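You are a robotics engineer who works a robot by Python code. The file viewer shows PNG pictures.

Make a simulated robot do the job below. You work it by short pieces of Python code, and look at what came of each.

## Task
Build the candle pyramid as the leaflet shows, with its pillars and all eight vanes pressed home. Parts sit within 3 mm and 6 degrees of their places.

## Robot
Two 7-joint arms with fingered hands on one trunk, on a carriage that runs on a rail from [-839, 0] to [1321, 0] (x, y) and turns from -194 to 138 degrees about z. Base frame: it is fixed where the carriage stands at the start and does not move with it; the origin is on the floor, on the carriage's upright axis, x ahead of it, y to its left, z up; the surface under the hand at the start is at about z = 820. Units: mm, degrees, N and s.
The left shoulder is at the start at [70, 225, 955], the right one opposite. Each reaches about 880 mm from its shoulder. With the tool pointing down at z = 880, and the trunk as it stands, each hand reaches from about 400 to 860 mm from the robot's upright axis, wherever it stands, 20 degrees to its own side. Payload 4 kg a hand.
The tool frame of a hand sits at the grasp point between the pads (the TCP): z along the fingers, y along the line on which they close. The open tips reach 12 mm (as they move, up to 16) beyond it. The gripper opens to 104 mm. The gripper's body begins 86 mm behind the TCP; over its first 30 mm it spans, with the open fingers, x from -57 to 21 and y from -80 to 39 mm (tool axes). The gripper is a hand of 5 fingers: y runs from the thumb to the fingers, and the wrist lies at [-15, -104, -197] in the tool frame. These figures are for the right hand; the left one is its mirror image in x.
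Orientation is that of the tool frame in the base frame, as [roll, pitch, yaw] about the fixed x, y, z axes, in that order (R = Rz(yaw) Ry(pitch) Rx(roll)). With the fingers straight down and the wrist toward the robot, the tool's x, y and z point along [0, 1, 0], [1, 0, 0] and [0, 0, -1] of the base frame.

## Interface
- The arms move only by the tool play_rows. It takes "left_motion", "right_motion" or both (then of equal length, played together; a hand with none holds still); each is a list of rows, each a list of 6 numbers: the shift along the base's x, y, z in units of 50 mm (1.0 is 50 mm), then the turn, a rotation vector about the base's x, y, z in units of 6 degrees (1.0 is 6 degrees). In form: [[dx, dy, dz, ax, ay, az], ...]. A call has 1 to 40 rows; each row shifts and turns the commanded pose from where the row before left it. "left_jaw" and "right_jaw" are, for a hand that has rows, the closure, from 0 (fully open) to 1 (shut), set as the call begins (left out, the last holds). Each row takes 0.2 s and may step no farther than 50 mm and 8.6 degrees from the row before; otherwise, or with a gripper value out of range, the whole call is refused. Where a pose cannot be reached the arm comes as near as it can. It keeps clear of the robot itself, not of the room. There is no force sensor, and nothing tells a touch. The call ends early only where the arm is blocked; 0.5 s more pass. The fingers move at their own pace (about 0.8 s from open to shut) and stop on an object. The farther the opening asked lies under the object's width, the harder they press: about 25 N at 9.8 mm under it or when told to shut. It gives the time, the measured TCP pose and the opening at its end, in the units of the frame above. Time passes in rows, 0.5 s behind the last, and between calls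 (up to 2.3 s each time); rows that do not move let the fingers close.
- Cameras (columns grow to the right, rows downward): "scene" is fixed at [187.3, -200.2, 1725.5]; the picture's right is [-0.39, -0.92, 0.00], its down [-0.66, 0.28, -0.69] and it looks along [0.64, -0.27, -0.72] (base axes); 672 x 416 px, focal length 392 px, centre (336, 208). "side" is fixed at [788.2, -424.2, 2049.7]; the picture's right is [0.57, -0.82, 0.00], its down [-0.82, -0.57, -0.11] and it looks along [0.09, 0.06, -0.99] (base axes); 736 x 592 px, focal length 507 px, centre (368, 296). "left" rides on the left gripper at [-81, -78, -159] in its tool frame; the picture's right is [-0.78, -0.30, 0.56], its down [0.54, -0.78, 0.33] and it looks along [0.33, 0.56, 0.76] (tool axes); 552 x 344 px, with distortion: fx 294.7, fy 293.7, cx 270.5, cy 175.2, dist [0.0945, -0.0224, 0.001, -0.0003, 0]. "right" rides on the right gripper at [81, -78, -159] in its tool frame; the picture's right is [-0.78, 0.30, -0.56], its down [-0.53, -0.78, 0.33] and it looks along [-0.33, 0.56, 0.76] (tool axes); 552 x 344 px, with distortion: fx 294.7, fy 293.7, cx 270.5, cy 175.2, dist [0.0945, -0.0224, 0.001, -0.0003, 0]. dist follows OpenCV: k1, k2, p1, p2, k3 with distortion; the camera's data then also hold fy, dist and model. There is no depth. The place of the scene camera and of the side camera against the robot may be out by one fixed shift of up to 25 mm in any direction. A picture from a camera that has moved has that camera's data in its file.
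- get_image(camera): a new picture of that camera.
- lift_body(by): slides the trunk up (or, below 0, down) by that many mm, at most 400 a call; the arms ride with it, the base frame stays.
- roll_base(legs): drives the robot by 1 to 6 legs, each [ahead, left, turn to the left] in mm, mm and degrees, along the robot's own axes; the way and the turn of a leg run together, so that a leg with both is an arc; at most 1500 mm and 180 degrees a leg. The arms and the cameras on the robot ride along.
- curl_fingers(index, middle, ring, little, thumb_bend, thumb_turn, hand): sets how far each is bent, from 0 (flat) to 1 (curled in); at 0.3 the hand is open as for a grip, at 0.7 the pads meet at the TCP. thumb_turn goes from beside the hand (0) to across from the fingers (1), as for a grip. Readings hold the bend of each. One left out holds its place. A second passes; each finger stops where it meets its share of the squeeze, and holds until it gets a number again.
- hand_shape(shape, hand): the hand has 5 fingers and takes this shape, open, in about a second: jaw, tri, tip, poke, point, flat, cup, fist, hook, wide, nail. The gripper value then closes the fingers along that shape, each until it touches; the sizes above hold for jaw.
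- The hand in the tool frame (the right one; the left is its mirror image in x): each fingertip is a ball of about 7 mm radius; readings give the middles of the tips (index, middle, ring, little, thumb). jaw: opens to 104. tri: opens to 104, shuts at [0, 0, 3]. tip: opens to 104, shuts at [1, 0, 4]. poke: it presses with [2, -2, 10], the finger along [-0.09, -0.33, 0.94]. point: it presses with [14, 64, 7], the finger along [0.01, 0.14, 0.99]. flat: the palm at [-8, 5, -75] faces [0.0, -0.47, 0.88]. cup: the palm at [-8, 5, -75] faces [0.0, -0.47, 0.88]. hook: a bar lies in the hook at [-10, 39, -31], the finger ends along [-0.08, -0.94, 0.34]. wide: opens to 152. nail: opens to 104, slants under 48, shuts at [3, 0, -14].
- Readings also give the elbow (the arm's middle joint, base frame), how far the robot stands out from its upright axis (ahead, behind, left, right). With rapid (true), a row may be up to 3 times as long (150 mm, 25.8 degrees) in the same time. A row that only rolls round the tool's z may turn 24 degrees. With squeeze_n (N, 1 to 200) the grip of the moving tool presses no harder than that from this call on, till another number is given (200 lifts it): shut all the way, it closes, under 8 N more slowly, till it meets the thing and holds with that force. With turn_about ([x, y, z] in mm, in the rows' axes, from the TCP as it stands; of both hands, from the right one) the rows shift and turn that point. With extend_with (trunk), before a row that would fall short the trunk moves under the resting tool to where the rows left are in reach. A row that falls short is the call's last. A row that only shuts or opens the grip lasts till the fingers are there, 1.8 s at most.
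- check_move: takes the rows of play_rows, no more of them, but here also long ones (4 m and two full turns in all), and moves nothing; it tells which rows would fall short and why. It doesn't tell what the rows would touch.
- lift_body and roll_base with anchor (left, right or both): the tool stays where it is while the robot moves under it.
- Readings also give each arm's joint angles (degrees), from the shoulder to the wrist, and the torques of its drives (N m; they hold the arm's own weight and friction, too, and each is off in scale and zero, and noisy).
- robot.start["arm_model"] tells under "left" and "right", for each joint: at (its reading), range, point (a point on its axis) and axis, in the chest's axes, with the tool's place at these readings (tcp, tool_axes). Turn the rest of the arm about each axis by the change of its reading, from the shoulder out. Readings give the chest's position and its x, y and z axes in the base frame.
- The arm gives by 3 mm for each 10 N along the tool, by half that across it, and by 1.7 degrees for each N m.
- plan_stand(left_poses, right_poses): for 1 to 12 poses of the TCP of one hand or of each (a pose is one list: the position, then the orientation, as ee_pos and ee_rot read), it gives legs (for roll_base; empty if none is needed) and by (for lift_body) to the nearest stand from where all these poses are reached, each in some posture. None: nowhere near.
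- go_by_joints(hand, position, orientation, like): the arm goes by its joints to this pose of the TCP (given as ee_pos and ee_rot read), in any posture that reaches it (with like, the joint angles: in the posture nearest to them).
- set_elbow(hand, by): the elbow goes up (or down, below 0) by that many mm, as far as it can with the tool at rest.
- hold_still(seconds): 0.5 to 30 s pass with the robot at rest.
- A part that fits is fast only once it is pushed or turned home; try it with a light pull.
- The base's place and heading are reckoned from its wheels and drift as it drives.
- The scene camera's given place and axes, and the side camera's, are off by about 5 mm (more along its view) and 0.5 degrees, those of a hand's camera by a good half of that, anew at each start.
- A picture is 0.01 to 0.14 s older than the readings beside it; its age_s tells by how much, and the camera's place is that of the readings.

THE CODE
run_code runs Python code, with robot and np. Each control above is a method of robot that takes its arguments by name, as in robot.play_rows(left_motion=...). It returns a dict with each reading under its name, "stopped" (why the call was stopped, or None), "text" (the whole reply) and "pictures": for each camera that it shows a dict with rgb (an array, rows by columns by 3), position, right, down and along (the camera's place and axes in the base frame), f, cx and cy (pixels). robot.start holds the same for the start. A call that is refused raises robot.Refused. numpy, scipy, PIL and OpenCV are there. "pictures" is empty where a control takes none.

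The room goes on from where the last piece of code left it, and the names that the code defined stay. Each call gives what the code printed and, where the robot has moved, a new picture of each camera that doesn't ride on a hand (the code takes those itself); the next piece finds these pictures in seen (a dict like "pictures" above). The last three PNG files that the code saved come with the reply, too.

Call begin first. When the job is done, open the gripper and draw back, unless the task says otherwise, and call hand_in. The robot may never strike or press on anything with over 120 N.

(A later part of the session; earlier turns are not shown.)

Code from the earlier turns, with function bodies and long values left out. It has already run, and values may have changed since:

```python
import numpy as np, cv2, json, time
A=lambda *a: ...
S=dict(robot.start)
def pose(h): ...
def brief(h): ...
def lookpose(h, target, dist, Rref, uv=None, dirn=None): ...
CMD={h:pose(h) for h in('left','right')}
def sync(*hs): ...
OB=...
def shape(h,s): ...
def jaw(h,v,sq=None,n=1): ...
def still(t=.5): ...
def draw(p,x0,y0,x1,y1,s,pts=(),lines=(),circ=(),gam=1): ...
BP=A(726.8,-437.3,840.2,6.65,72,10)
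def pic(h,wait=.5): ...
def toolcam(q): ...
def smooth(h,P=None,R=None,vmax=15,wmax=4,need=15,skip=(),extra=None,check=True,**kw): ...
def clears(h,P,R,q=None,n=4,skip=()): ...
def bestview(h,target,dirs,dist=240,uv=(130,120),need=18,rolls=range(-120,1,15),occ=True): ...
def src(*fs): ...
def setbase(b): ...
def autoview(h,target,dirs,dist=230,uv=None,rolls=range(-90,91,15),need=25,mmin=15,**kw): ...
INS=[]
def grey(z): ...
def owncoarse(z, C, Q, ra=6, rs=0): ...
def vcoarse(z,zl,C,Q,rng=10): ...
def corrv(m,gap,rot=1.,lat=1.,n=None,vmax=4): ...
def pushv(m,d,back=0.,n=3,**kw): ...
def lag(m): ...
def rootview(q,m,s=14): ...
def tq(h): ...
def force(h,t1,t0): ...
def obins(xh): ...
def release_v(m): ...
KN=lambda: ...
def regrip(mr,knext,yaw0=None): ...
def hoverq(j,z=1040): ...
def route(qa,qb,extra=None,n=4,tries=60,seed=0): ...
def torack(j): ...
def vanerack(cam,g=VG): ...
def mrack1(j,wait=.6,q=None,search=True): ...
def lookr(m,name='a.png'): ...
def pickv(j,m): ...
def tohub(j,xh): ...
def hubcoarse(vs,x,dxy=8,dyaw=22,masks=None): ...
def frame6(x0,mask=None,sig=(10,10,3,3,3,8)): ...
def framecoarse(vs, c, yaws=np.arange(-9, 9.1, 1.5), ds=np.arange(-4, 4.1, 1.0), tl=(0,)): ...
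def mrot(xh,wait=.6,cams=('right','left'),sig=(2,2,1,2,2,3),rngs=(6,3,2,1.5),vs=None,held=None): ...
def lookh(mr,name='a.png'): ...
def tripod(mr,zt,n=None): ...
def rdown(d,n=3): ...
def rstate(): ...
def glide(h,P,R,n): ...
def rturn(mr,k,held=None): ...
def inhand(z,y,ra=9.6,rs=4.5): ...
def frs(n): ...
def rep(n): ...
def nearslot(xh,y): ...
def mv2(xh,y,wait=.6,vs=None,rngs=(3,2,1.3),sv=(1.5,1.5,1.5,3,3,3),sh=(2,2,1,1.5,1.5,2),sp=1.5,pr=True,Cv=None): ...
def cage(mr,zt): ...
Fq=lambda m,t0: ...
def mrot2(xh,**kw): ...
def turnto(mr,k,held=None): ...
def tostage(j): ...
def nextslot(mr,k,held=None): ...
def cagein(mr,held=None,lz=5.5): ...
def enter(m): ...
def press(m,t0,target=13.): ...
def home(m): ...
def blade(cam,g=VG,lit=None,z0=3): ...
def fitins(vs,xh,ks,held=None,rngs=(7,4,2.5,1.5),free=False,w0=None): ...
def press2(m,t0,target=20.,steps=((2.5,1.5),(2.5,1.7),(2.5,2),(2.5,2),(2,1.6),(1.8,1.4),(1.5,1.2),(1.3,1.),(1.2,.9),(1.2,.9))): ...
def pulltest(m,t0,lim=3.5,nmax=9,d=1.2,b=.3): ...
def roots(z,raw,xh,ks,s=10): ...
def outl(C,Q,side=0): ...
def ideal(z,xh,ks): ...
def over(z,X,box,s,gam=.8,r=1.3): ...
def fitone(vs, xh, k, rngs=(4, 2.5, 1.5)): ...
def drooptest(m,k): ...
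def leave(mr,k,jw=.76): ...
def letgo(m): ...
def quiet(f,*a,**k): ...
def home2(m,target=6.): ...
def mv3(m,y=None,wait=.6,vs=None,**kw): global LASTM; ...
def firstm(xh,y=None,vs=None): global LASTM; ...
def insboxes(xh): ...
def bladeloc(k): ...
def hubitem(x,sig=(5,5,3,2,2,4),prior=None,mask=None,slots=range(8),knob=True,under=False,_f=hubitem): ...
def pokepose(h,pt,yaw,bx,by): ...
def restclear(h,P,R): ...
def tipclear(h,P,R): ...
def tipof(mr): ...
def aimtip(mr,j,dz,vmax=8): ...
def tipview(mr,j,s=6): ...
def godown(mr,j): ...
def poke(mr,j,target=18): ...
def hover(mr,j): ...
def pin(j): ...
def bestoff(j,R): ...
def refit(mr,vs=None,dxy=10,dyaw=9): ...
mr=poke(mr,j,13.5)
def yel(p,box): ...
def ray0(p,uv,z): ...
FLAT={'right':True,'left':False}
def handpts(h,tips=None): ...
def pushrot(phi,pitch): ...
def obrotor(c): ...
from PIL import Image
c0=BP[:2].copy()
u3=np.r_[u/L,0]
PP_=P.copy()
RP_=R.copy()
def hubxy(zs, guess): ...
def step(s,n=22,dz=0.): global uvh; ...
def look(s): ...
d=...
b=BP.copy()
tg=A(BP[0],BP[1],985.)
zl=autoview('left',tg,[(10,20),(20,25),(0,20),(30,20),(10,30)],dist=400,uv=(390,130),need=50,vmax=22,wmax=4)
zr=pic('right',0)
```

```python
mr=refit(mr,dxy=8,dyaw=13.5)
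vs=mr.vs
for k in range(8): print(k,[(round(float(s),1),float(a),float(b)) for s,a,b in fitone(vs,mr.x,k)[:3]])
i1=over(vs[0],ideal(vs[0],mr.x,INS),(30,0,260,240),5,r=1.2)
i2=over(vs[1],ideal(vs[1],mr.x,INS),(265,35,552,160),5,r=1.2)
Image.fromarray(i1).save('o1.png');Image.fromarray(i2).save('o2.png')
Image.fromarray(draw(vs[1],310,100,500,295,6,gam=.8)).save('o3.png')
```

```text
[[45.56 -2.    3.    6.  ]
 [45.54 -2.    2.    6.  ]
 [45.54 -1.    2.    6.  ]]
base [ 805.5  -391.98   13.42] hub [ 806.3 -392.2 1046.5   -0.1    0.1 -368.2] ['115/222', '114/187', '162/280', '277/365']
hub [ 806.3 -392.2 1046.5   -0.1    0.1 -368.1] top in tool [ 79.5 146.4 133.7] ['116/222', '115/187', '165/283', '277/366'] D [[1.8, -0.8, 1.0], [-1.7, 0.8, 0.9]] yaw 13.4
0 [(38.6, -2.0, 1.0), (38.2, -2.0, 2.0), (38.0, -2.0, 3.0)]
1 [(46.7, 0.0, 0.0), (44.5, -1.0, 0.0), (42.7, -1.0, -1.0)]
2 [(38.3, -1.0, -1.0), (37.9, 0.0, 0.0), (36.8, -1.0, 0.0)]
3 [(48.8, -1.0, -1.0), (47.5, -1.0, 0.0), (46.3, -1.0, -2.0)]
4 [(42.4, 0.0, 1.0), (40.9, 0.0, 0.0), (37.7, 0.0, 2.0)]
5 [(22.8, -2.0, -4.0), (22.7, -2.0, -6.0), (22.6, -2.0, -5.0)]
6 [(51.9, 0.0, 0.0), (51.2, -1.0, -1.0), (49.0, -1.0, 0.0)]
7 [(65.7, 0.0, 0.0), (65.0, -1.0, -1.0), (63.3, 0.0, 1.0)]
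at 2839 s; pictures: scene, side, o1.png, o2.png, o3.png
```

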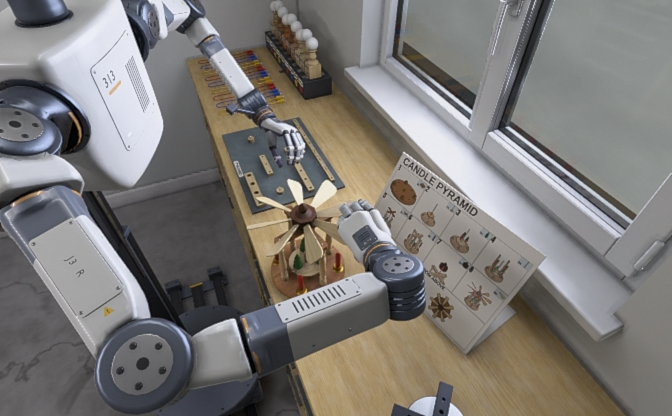

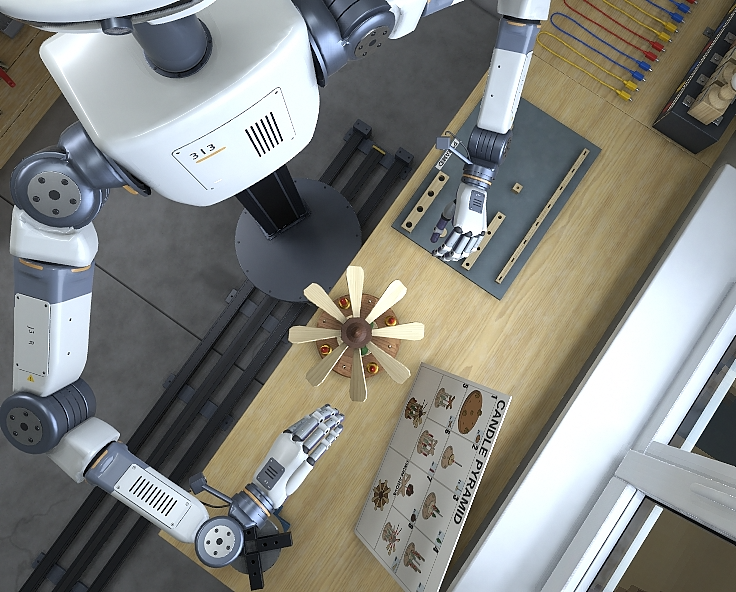

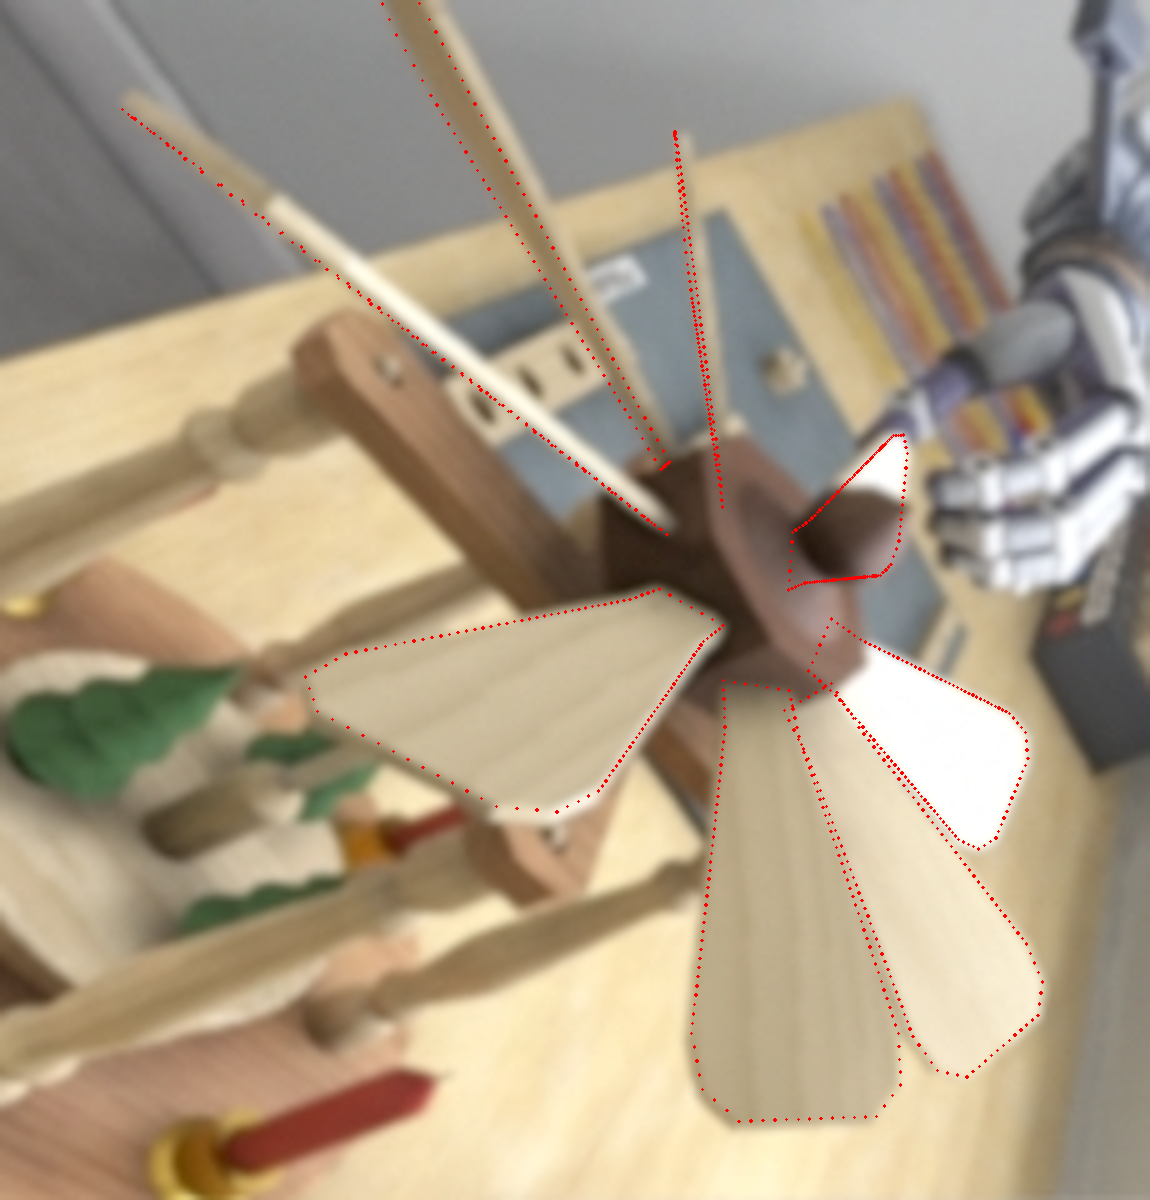

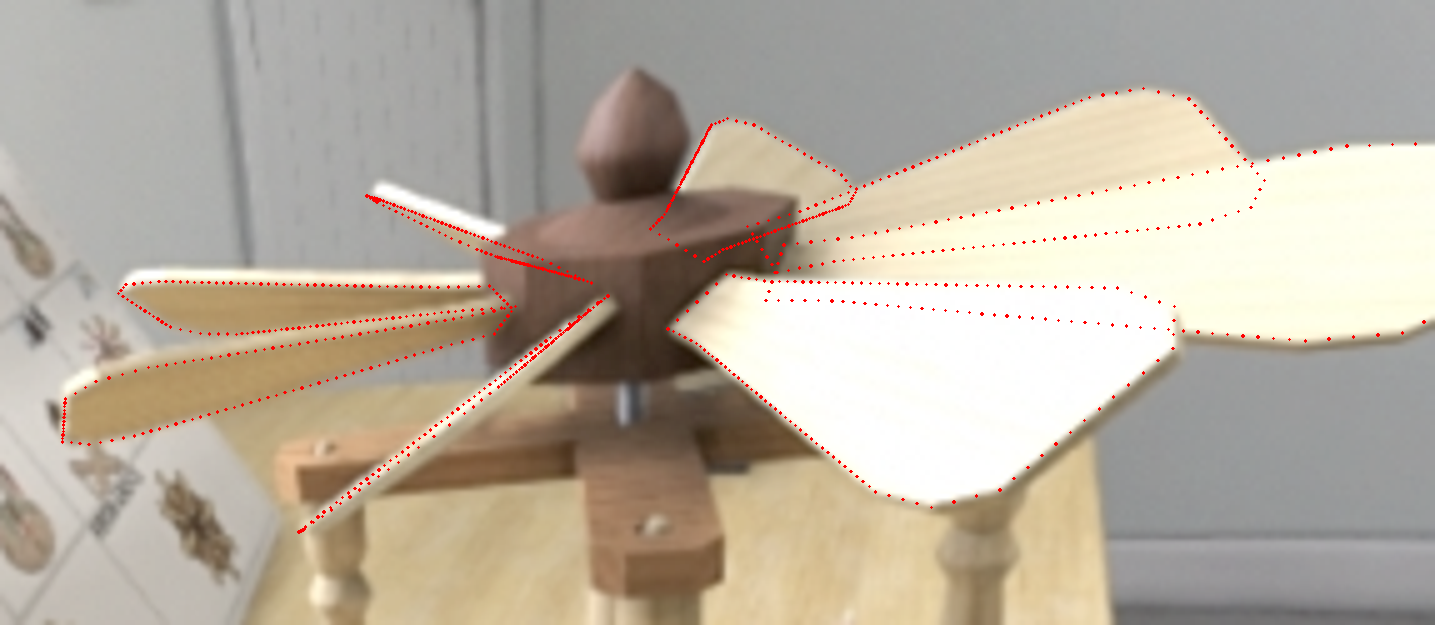

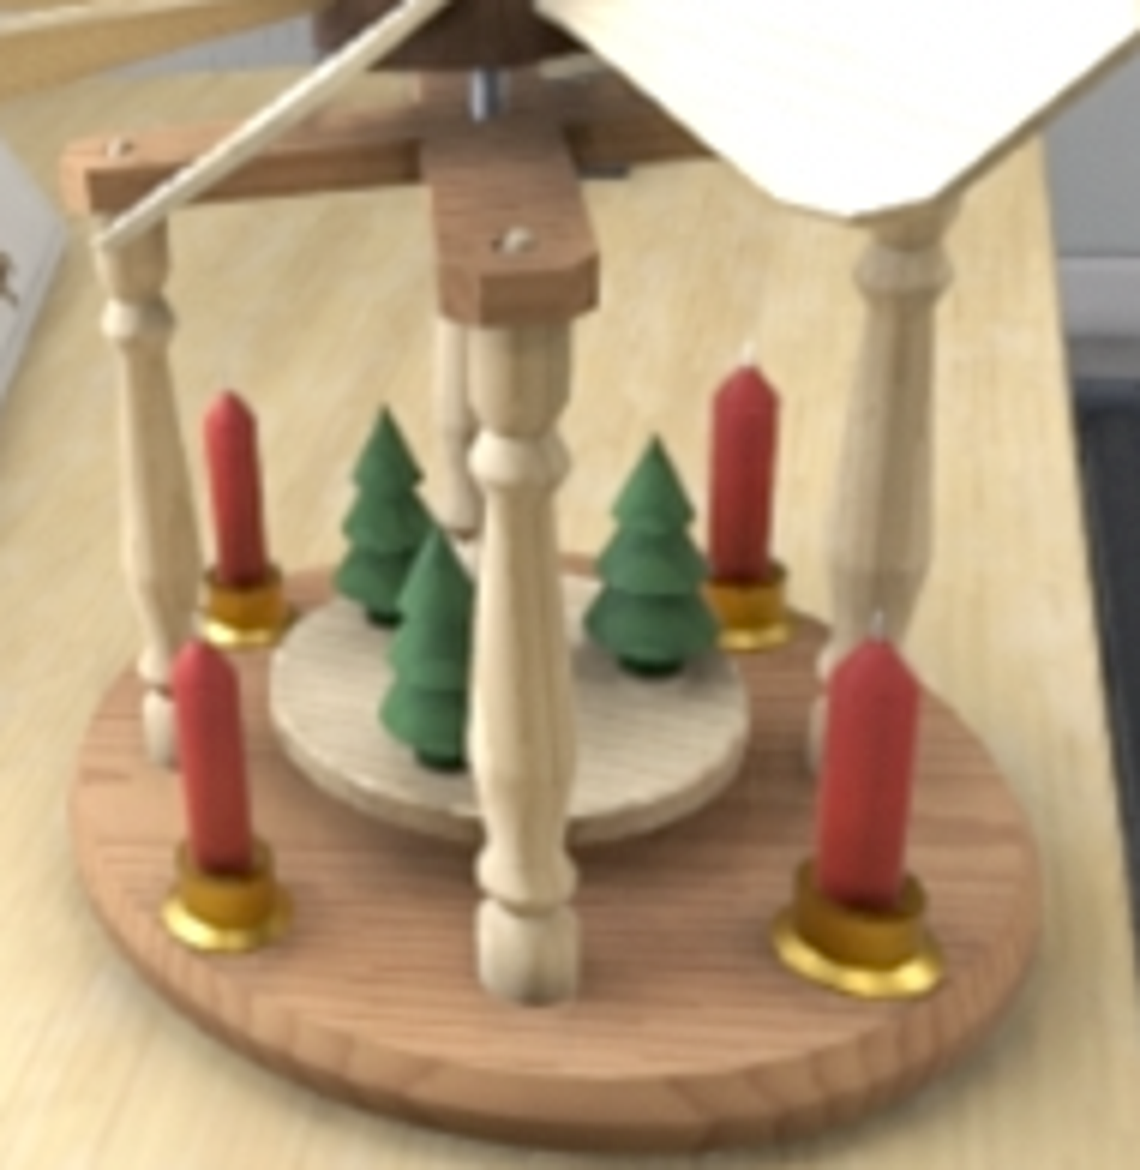

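```python
for k in ['cup0','cup1','cup2','cup3','K0','K1','P0','PP0']: print(k,OB[k])
Xs=[]
for k in range(4):
    c=A(OB['cup%d'%k][1])[:2]
    for zz in np.arange(852,915,3): Xs.append([c[0],c[1],zz])
    c=A(OB['P%d'%k][1])[:2]
    for zz in np.arange(842,1005,5): Xs.append([c[0],c[1],zz])
Xs=A(Xs)
Image.fromarray(over(vs[1],Xs,(310,100,500,295),6,r=1.6)).save('o1.png')
Image.fromarray(over(vs[0],Xs,(0,50,180,260),6,r=1.6)).save('o2.png')
```

```text
cup0 ('c', np.float64(848.9688934917737), np.float64(-321.2750010955034), 14, 857)
cup1 ('c', np.float64(734.794705825687), np.float64(-348.519355938099), 14, 857)
cup2 ('c', np.float64(762.0390606682826), np.float64(-462.6935436041855), 14, 857)
cup3 ('c', np.float64(876.2132483343693), np.float64(-435.4491887615899), 14, 857)
K0 ('c', np.float64(848.9688934917737), np.float64(-321.2750010955033), 8, 919)
K1 ('c', np.float64(734.7947058256871), np.float64(-348.5193559380991), 8, 919)
P0 ('c', np.float64(875.5377198285966), np.float64(-375.2727530703971), 10.5, 993)
PP0 ('c', np.float64(875.5377198285966), np.float64(-375.2727530703971), 4, 1005)
Traceback (most recent call last):
  File "code417", line 5, in <module>
    c=A(OB['cup%d'%k][1])[:2]
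      ~~~~~~~~~~~~~~~~~~~^^^^
IndexError: too many indices for array: array is 0-dimensional, but 1 were indexed
at 2839 s; pictures: none, as the robot has not moved
```

```python
Xs=[]
for k in range(4):
    c=OB['cup%d'%k][1:3]
    for zz in np.arange(852,920,3): Xs.append([c[0],c[1],zz])
    c=OB['P%d'%k][1:3]
    for zz in np.arange(842,1005,5): Xs.append([c[0],c[1],zz])
Xs=np.array(Xs,float)
Image.fromarray(over(vs[1],Xs,(310,100,500,295),6,r=1.6)).save('o1.png')
Image.fromarray(over(vs[0],Xs,(0,50,180,260),6,r=1.6)).save('o2.png')
```

```text
at 2839 s; pictures: o1.png, o2.png
```

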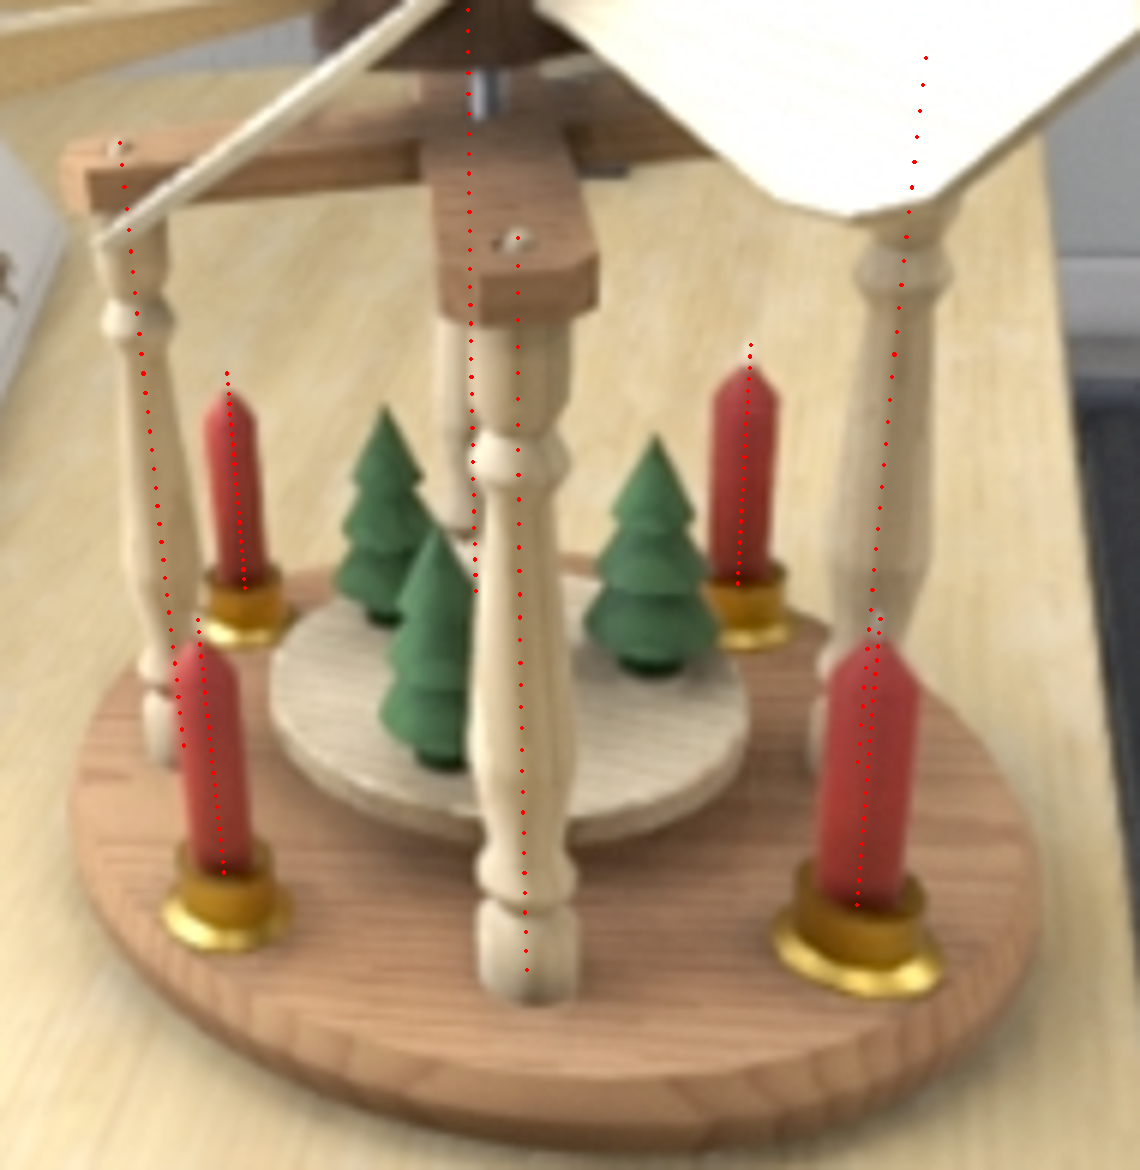

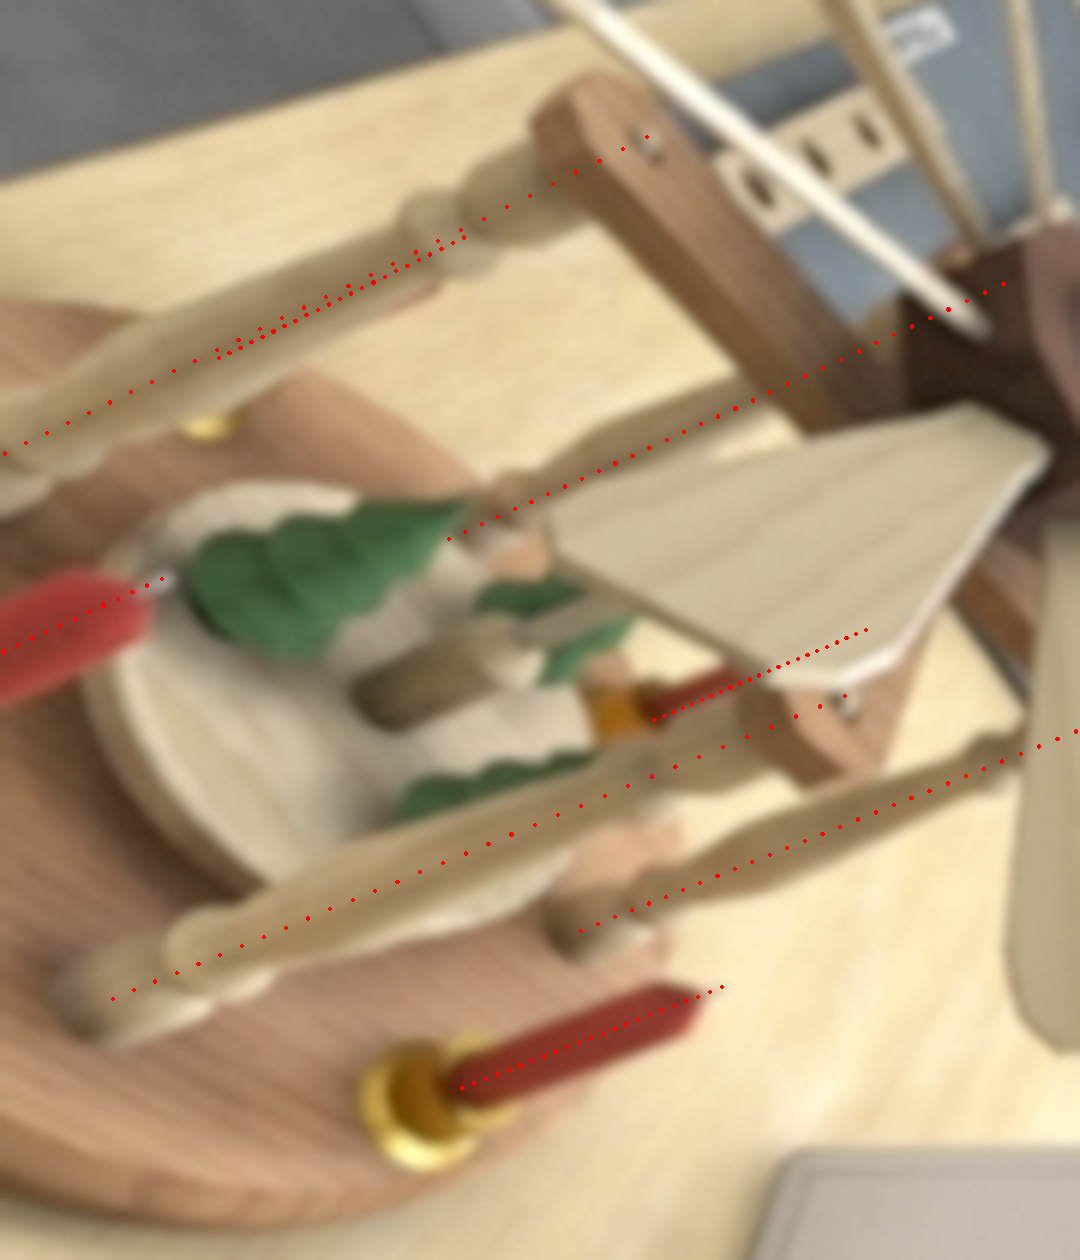

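```python
sync('right');sync('left')
p,R=CMD['left'];smooth('left',p+A(90,30,140),R,vmax=22,need=45)
p,R=CMD['right'];smooth('right',p+A(-110,10,90),R,vmax=22,need=45)
print(jaw('left',0,n=3),jaw('right',0,n=3))
still(3)
for h in('left','right'): print(brief(h),clears(h,*pose(h),A(S[h+'_joint angles']),2))
zs2=robot.get_image(camera='side')['pictures']['side'];zc2=robot.get_image(camera='scene')['pictures']['scene']
Image.fromarray(np.hstack([robot.start['pictures']['side']['rgb'],zs2['rgb']])).save('cmp.png')
zl=pic('left',0);zr=pic('right',0)
Image.fromarray(np.hstack([zl['rgb'],zr['rgb']])).resize((1656,516),Image.LANCZOS).save('r.png')
a=robot.start['pictures']['side']['rgb'][110:200,410:490]
Image.fromarray(a).rotate(-55,resample=Image.BICUBIC,expand=True).resize((900,900),Image.LANCZOS).save('lab.png')
```

```text
102.8 97.1
left pos [1138.  -393.9 1147.5] rot [145.2  28.2 -65. ] gap 102.8 q [ -6. 116. -59. 127.  50.  52.  37.] [(190.1, 'rot0'), (190.5, 'rot3')]
right pos [ 505.1 -438.9 1218.7] rot [152.8  26.4  92.4] gap 97.1 q [  68.   48.  -57.   59.  136.  -98. -116.] [(206.6, 'knob'), (211.0, 'rot0')]
at 2854 s; pictures: scene, side, cmp.png, r.png, lab.png
```

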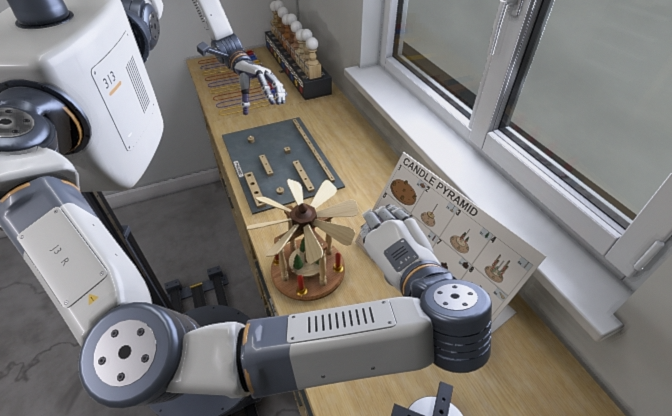

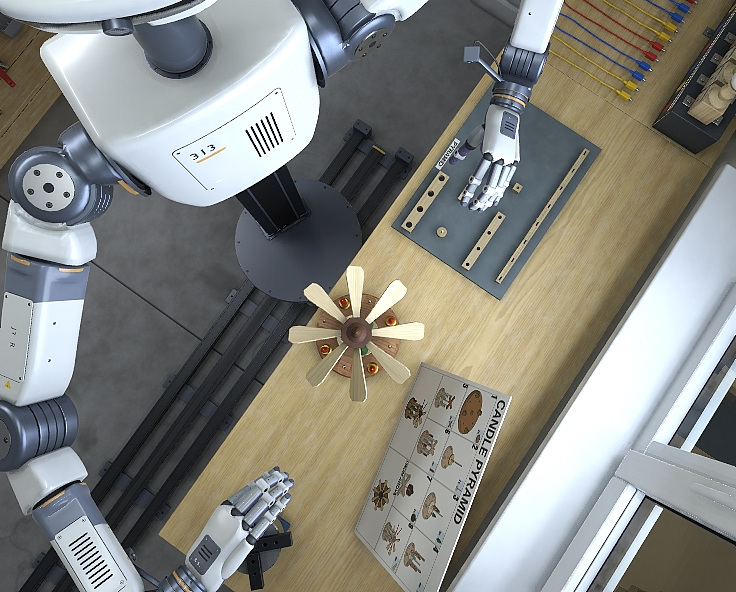

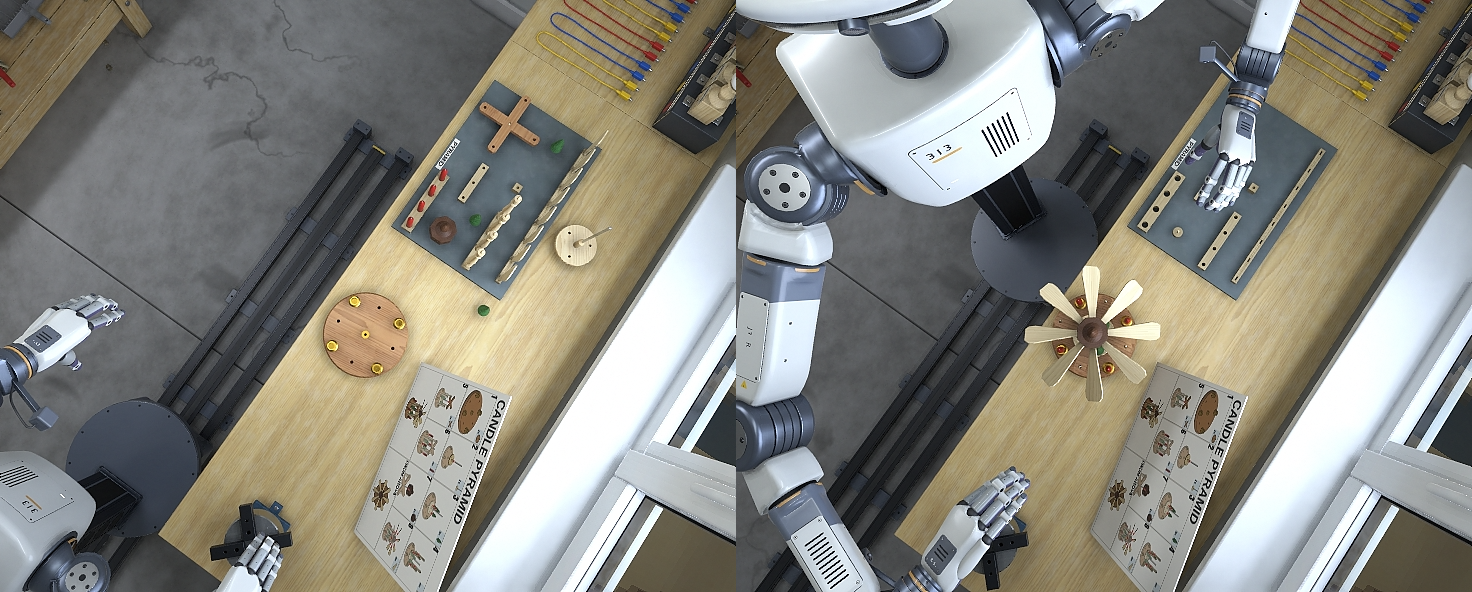

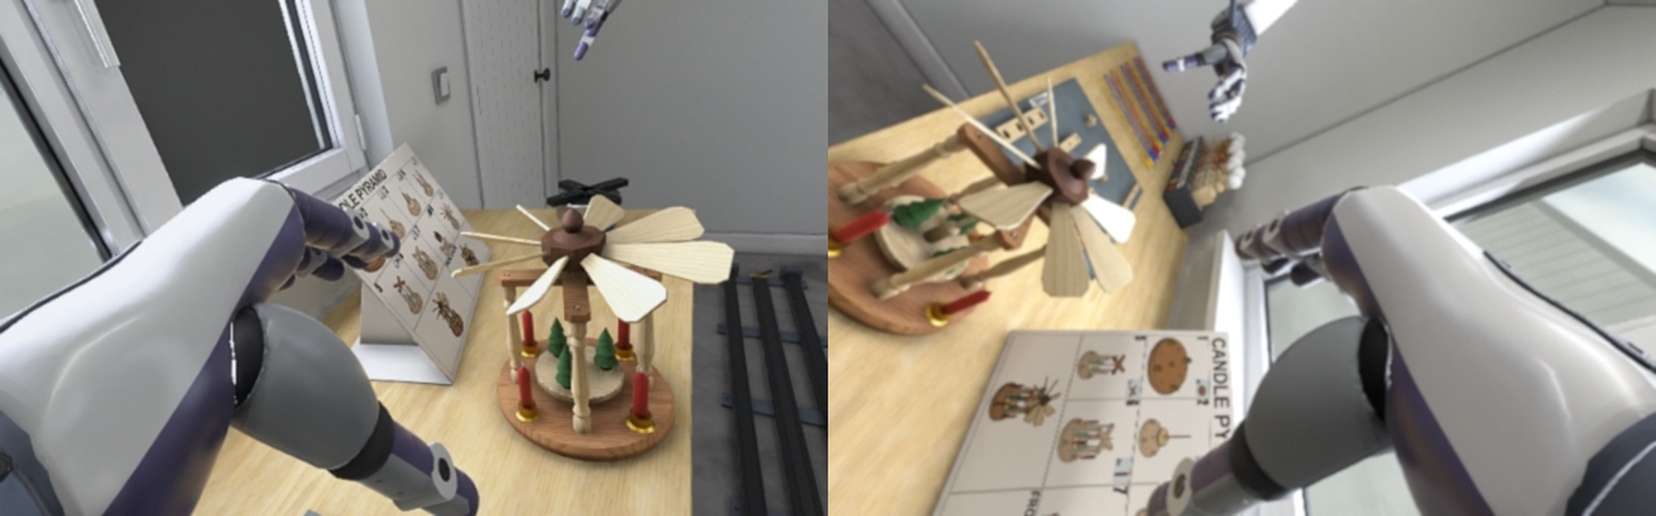

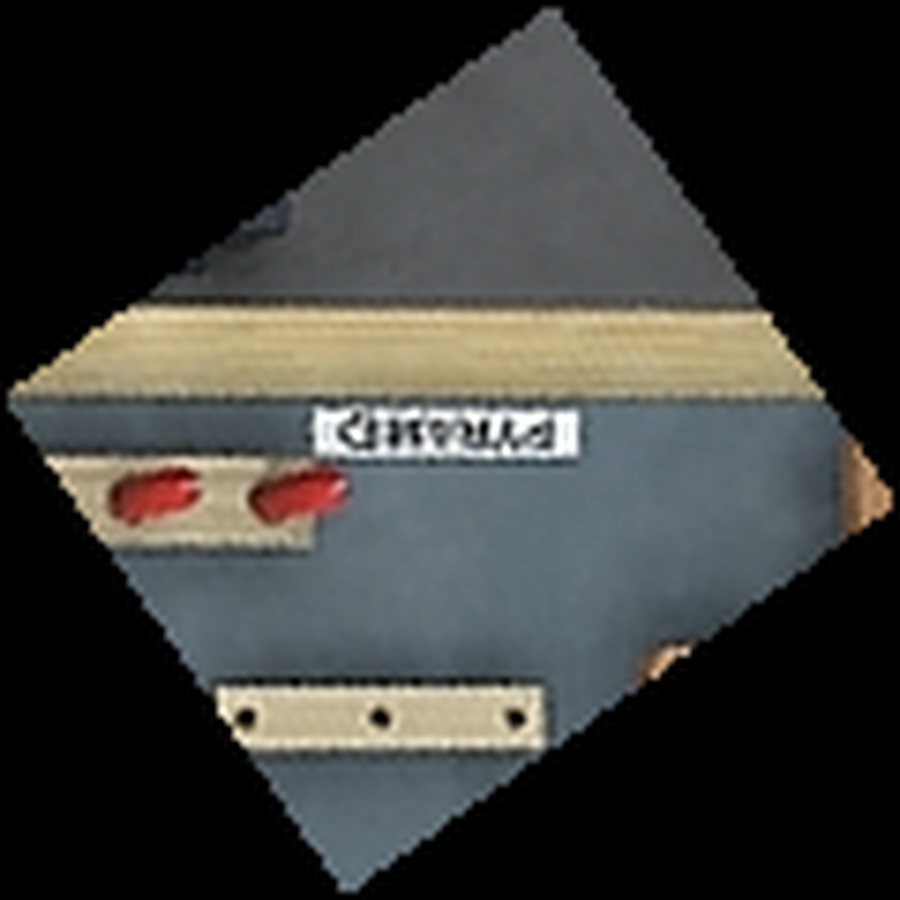

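Request:
hand_in()

```text
Handed in.
```

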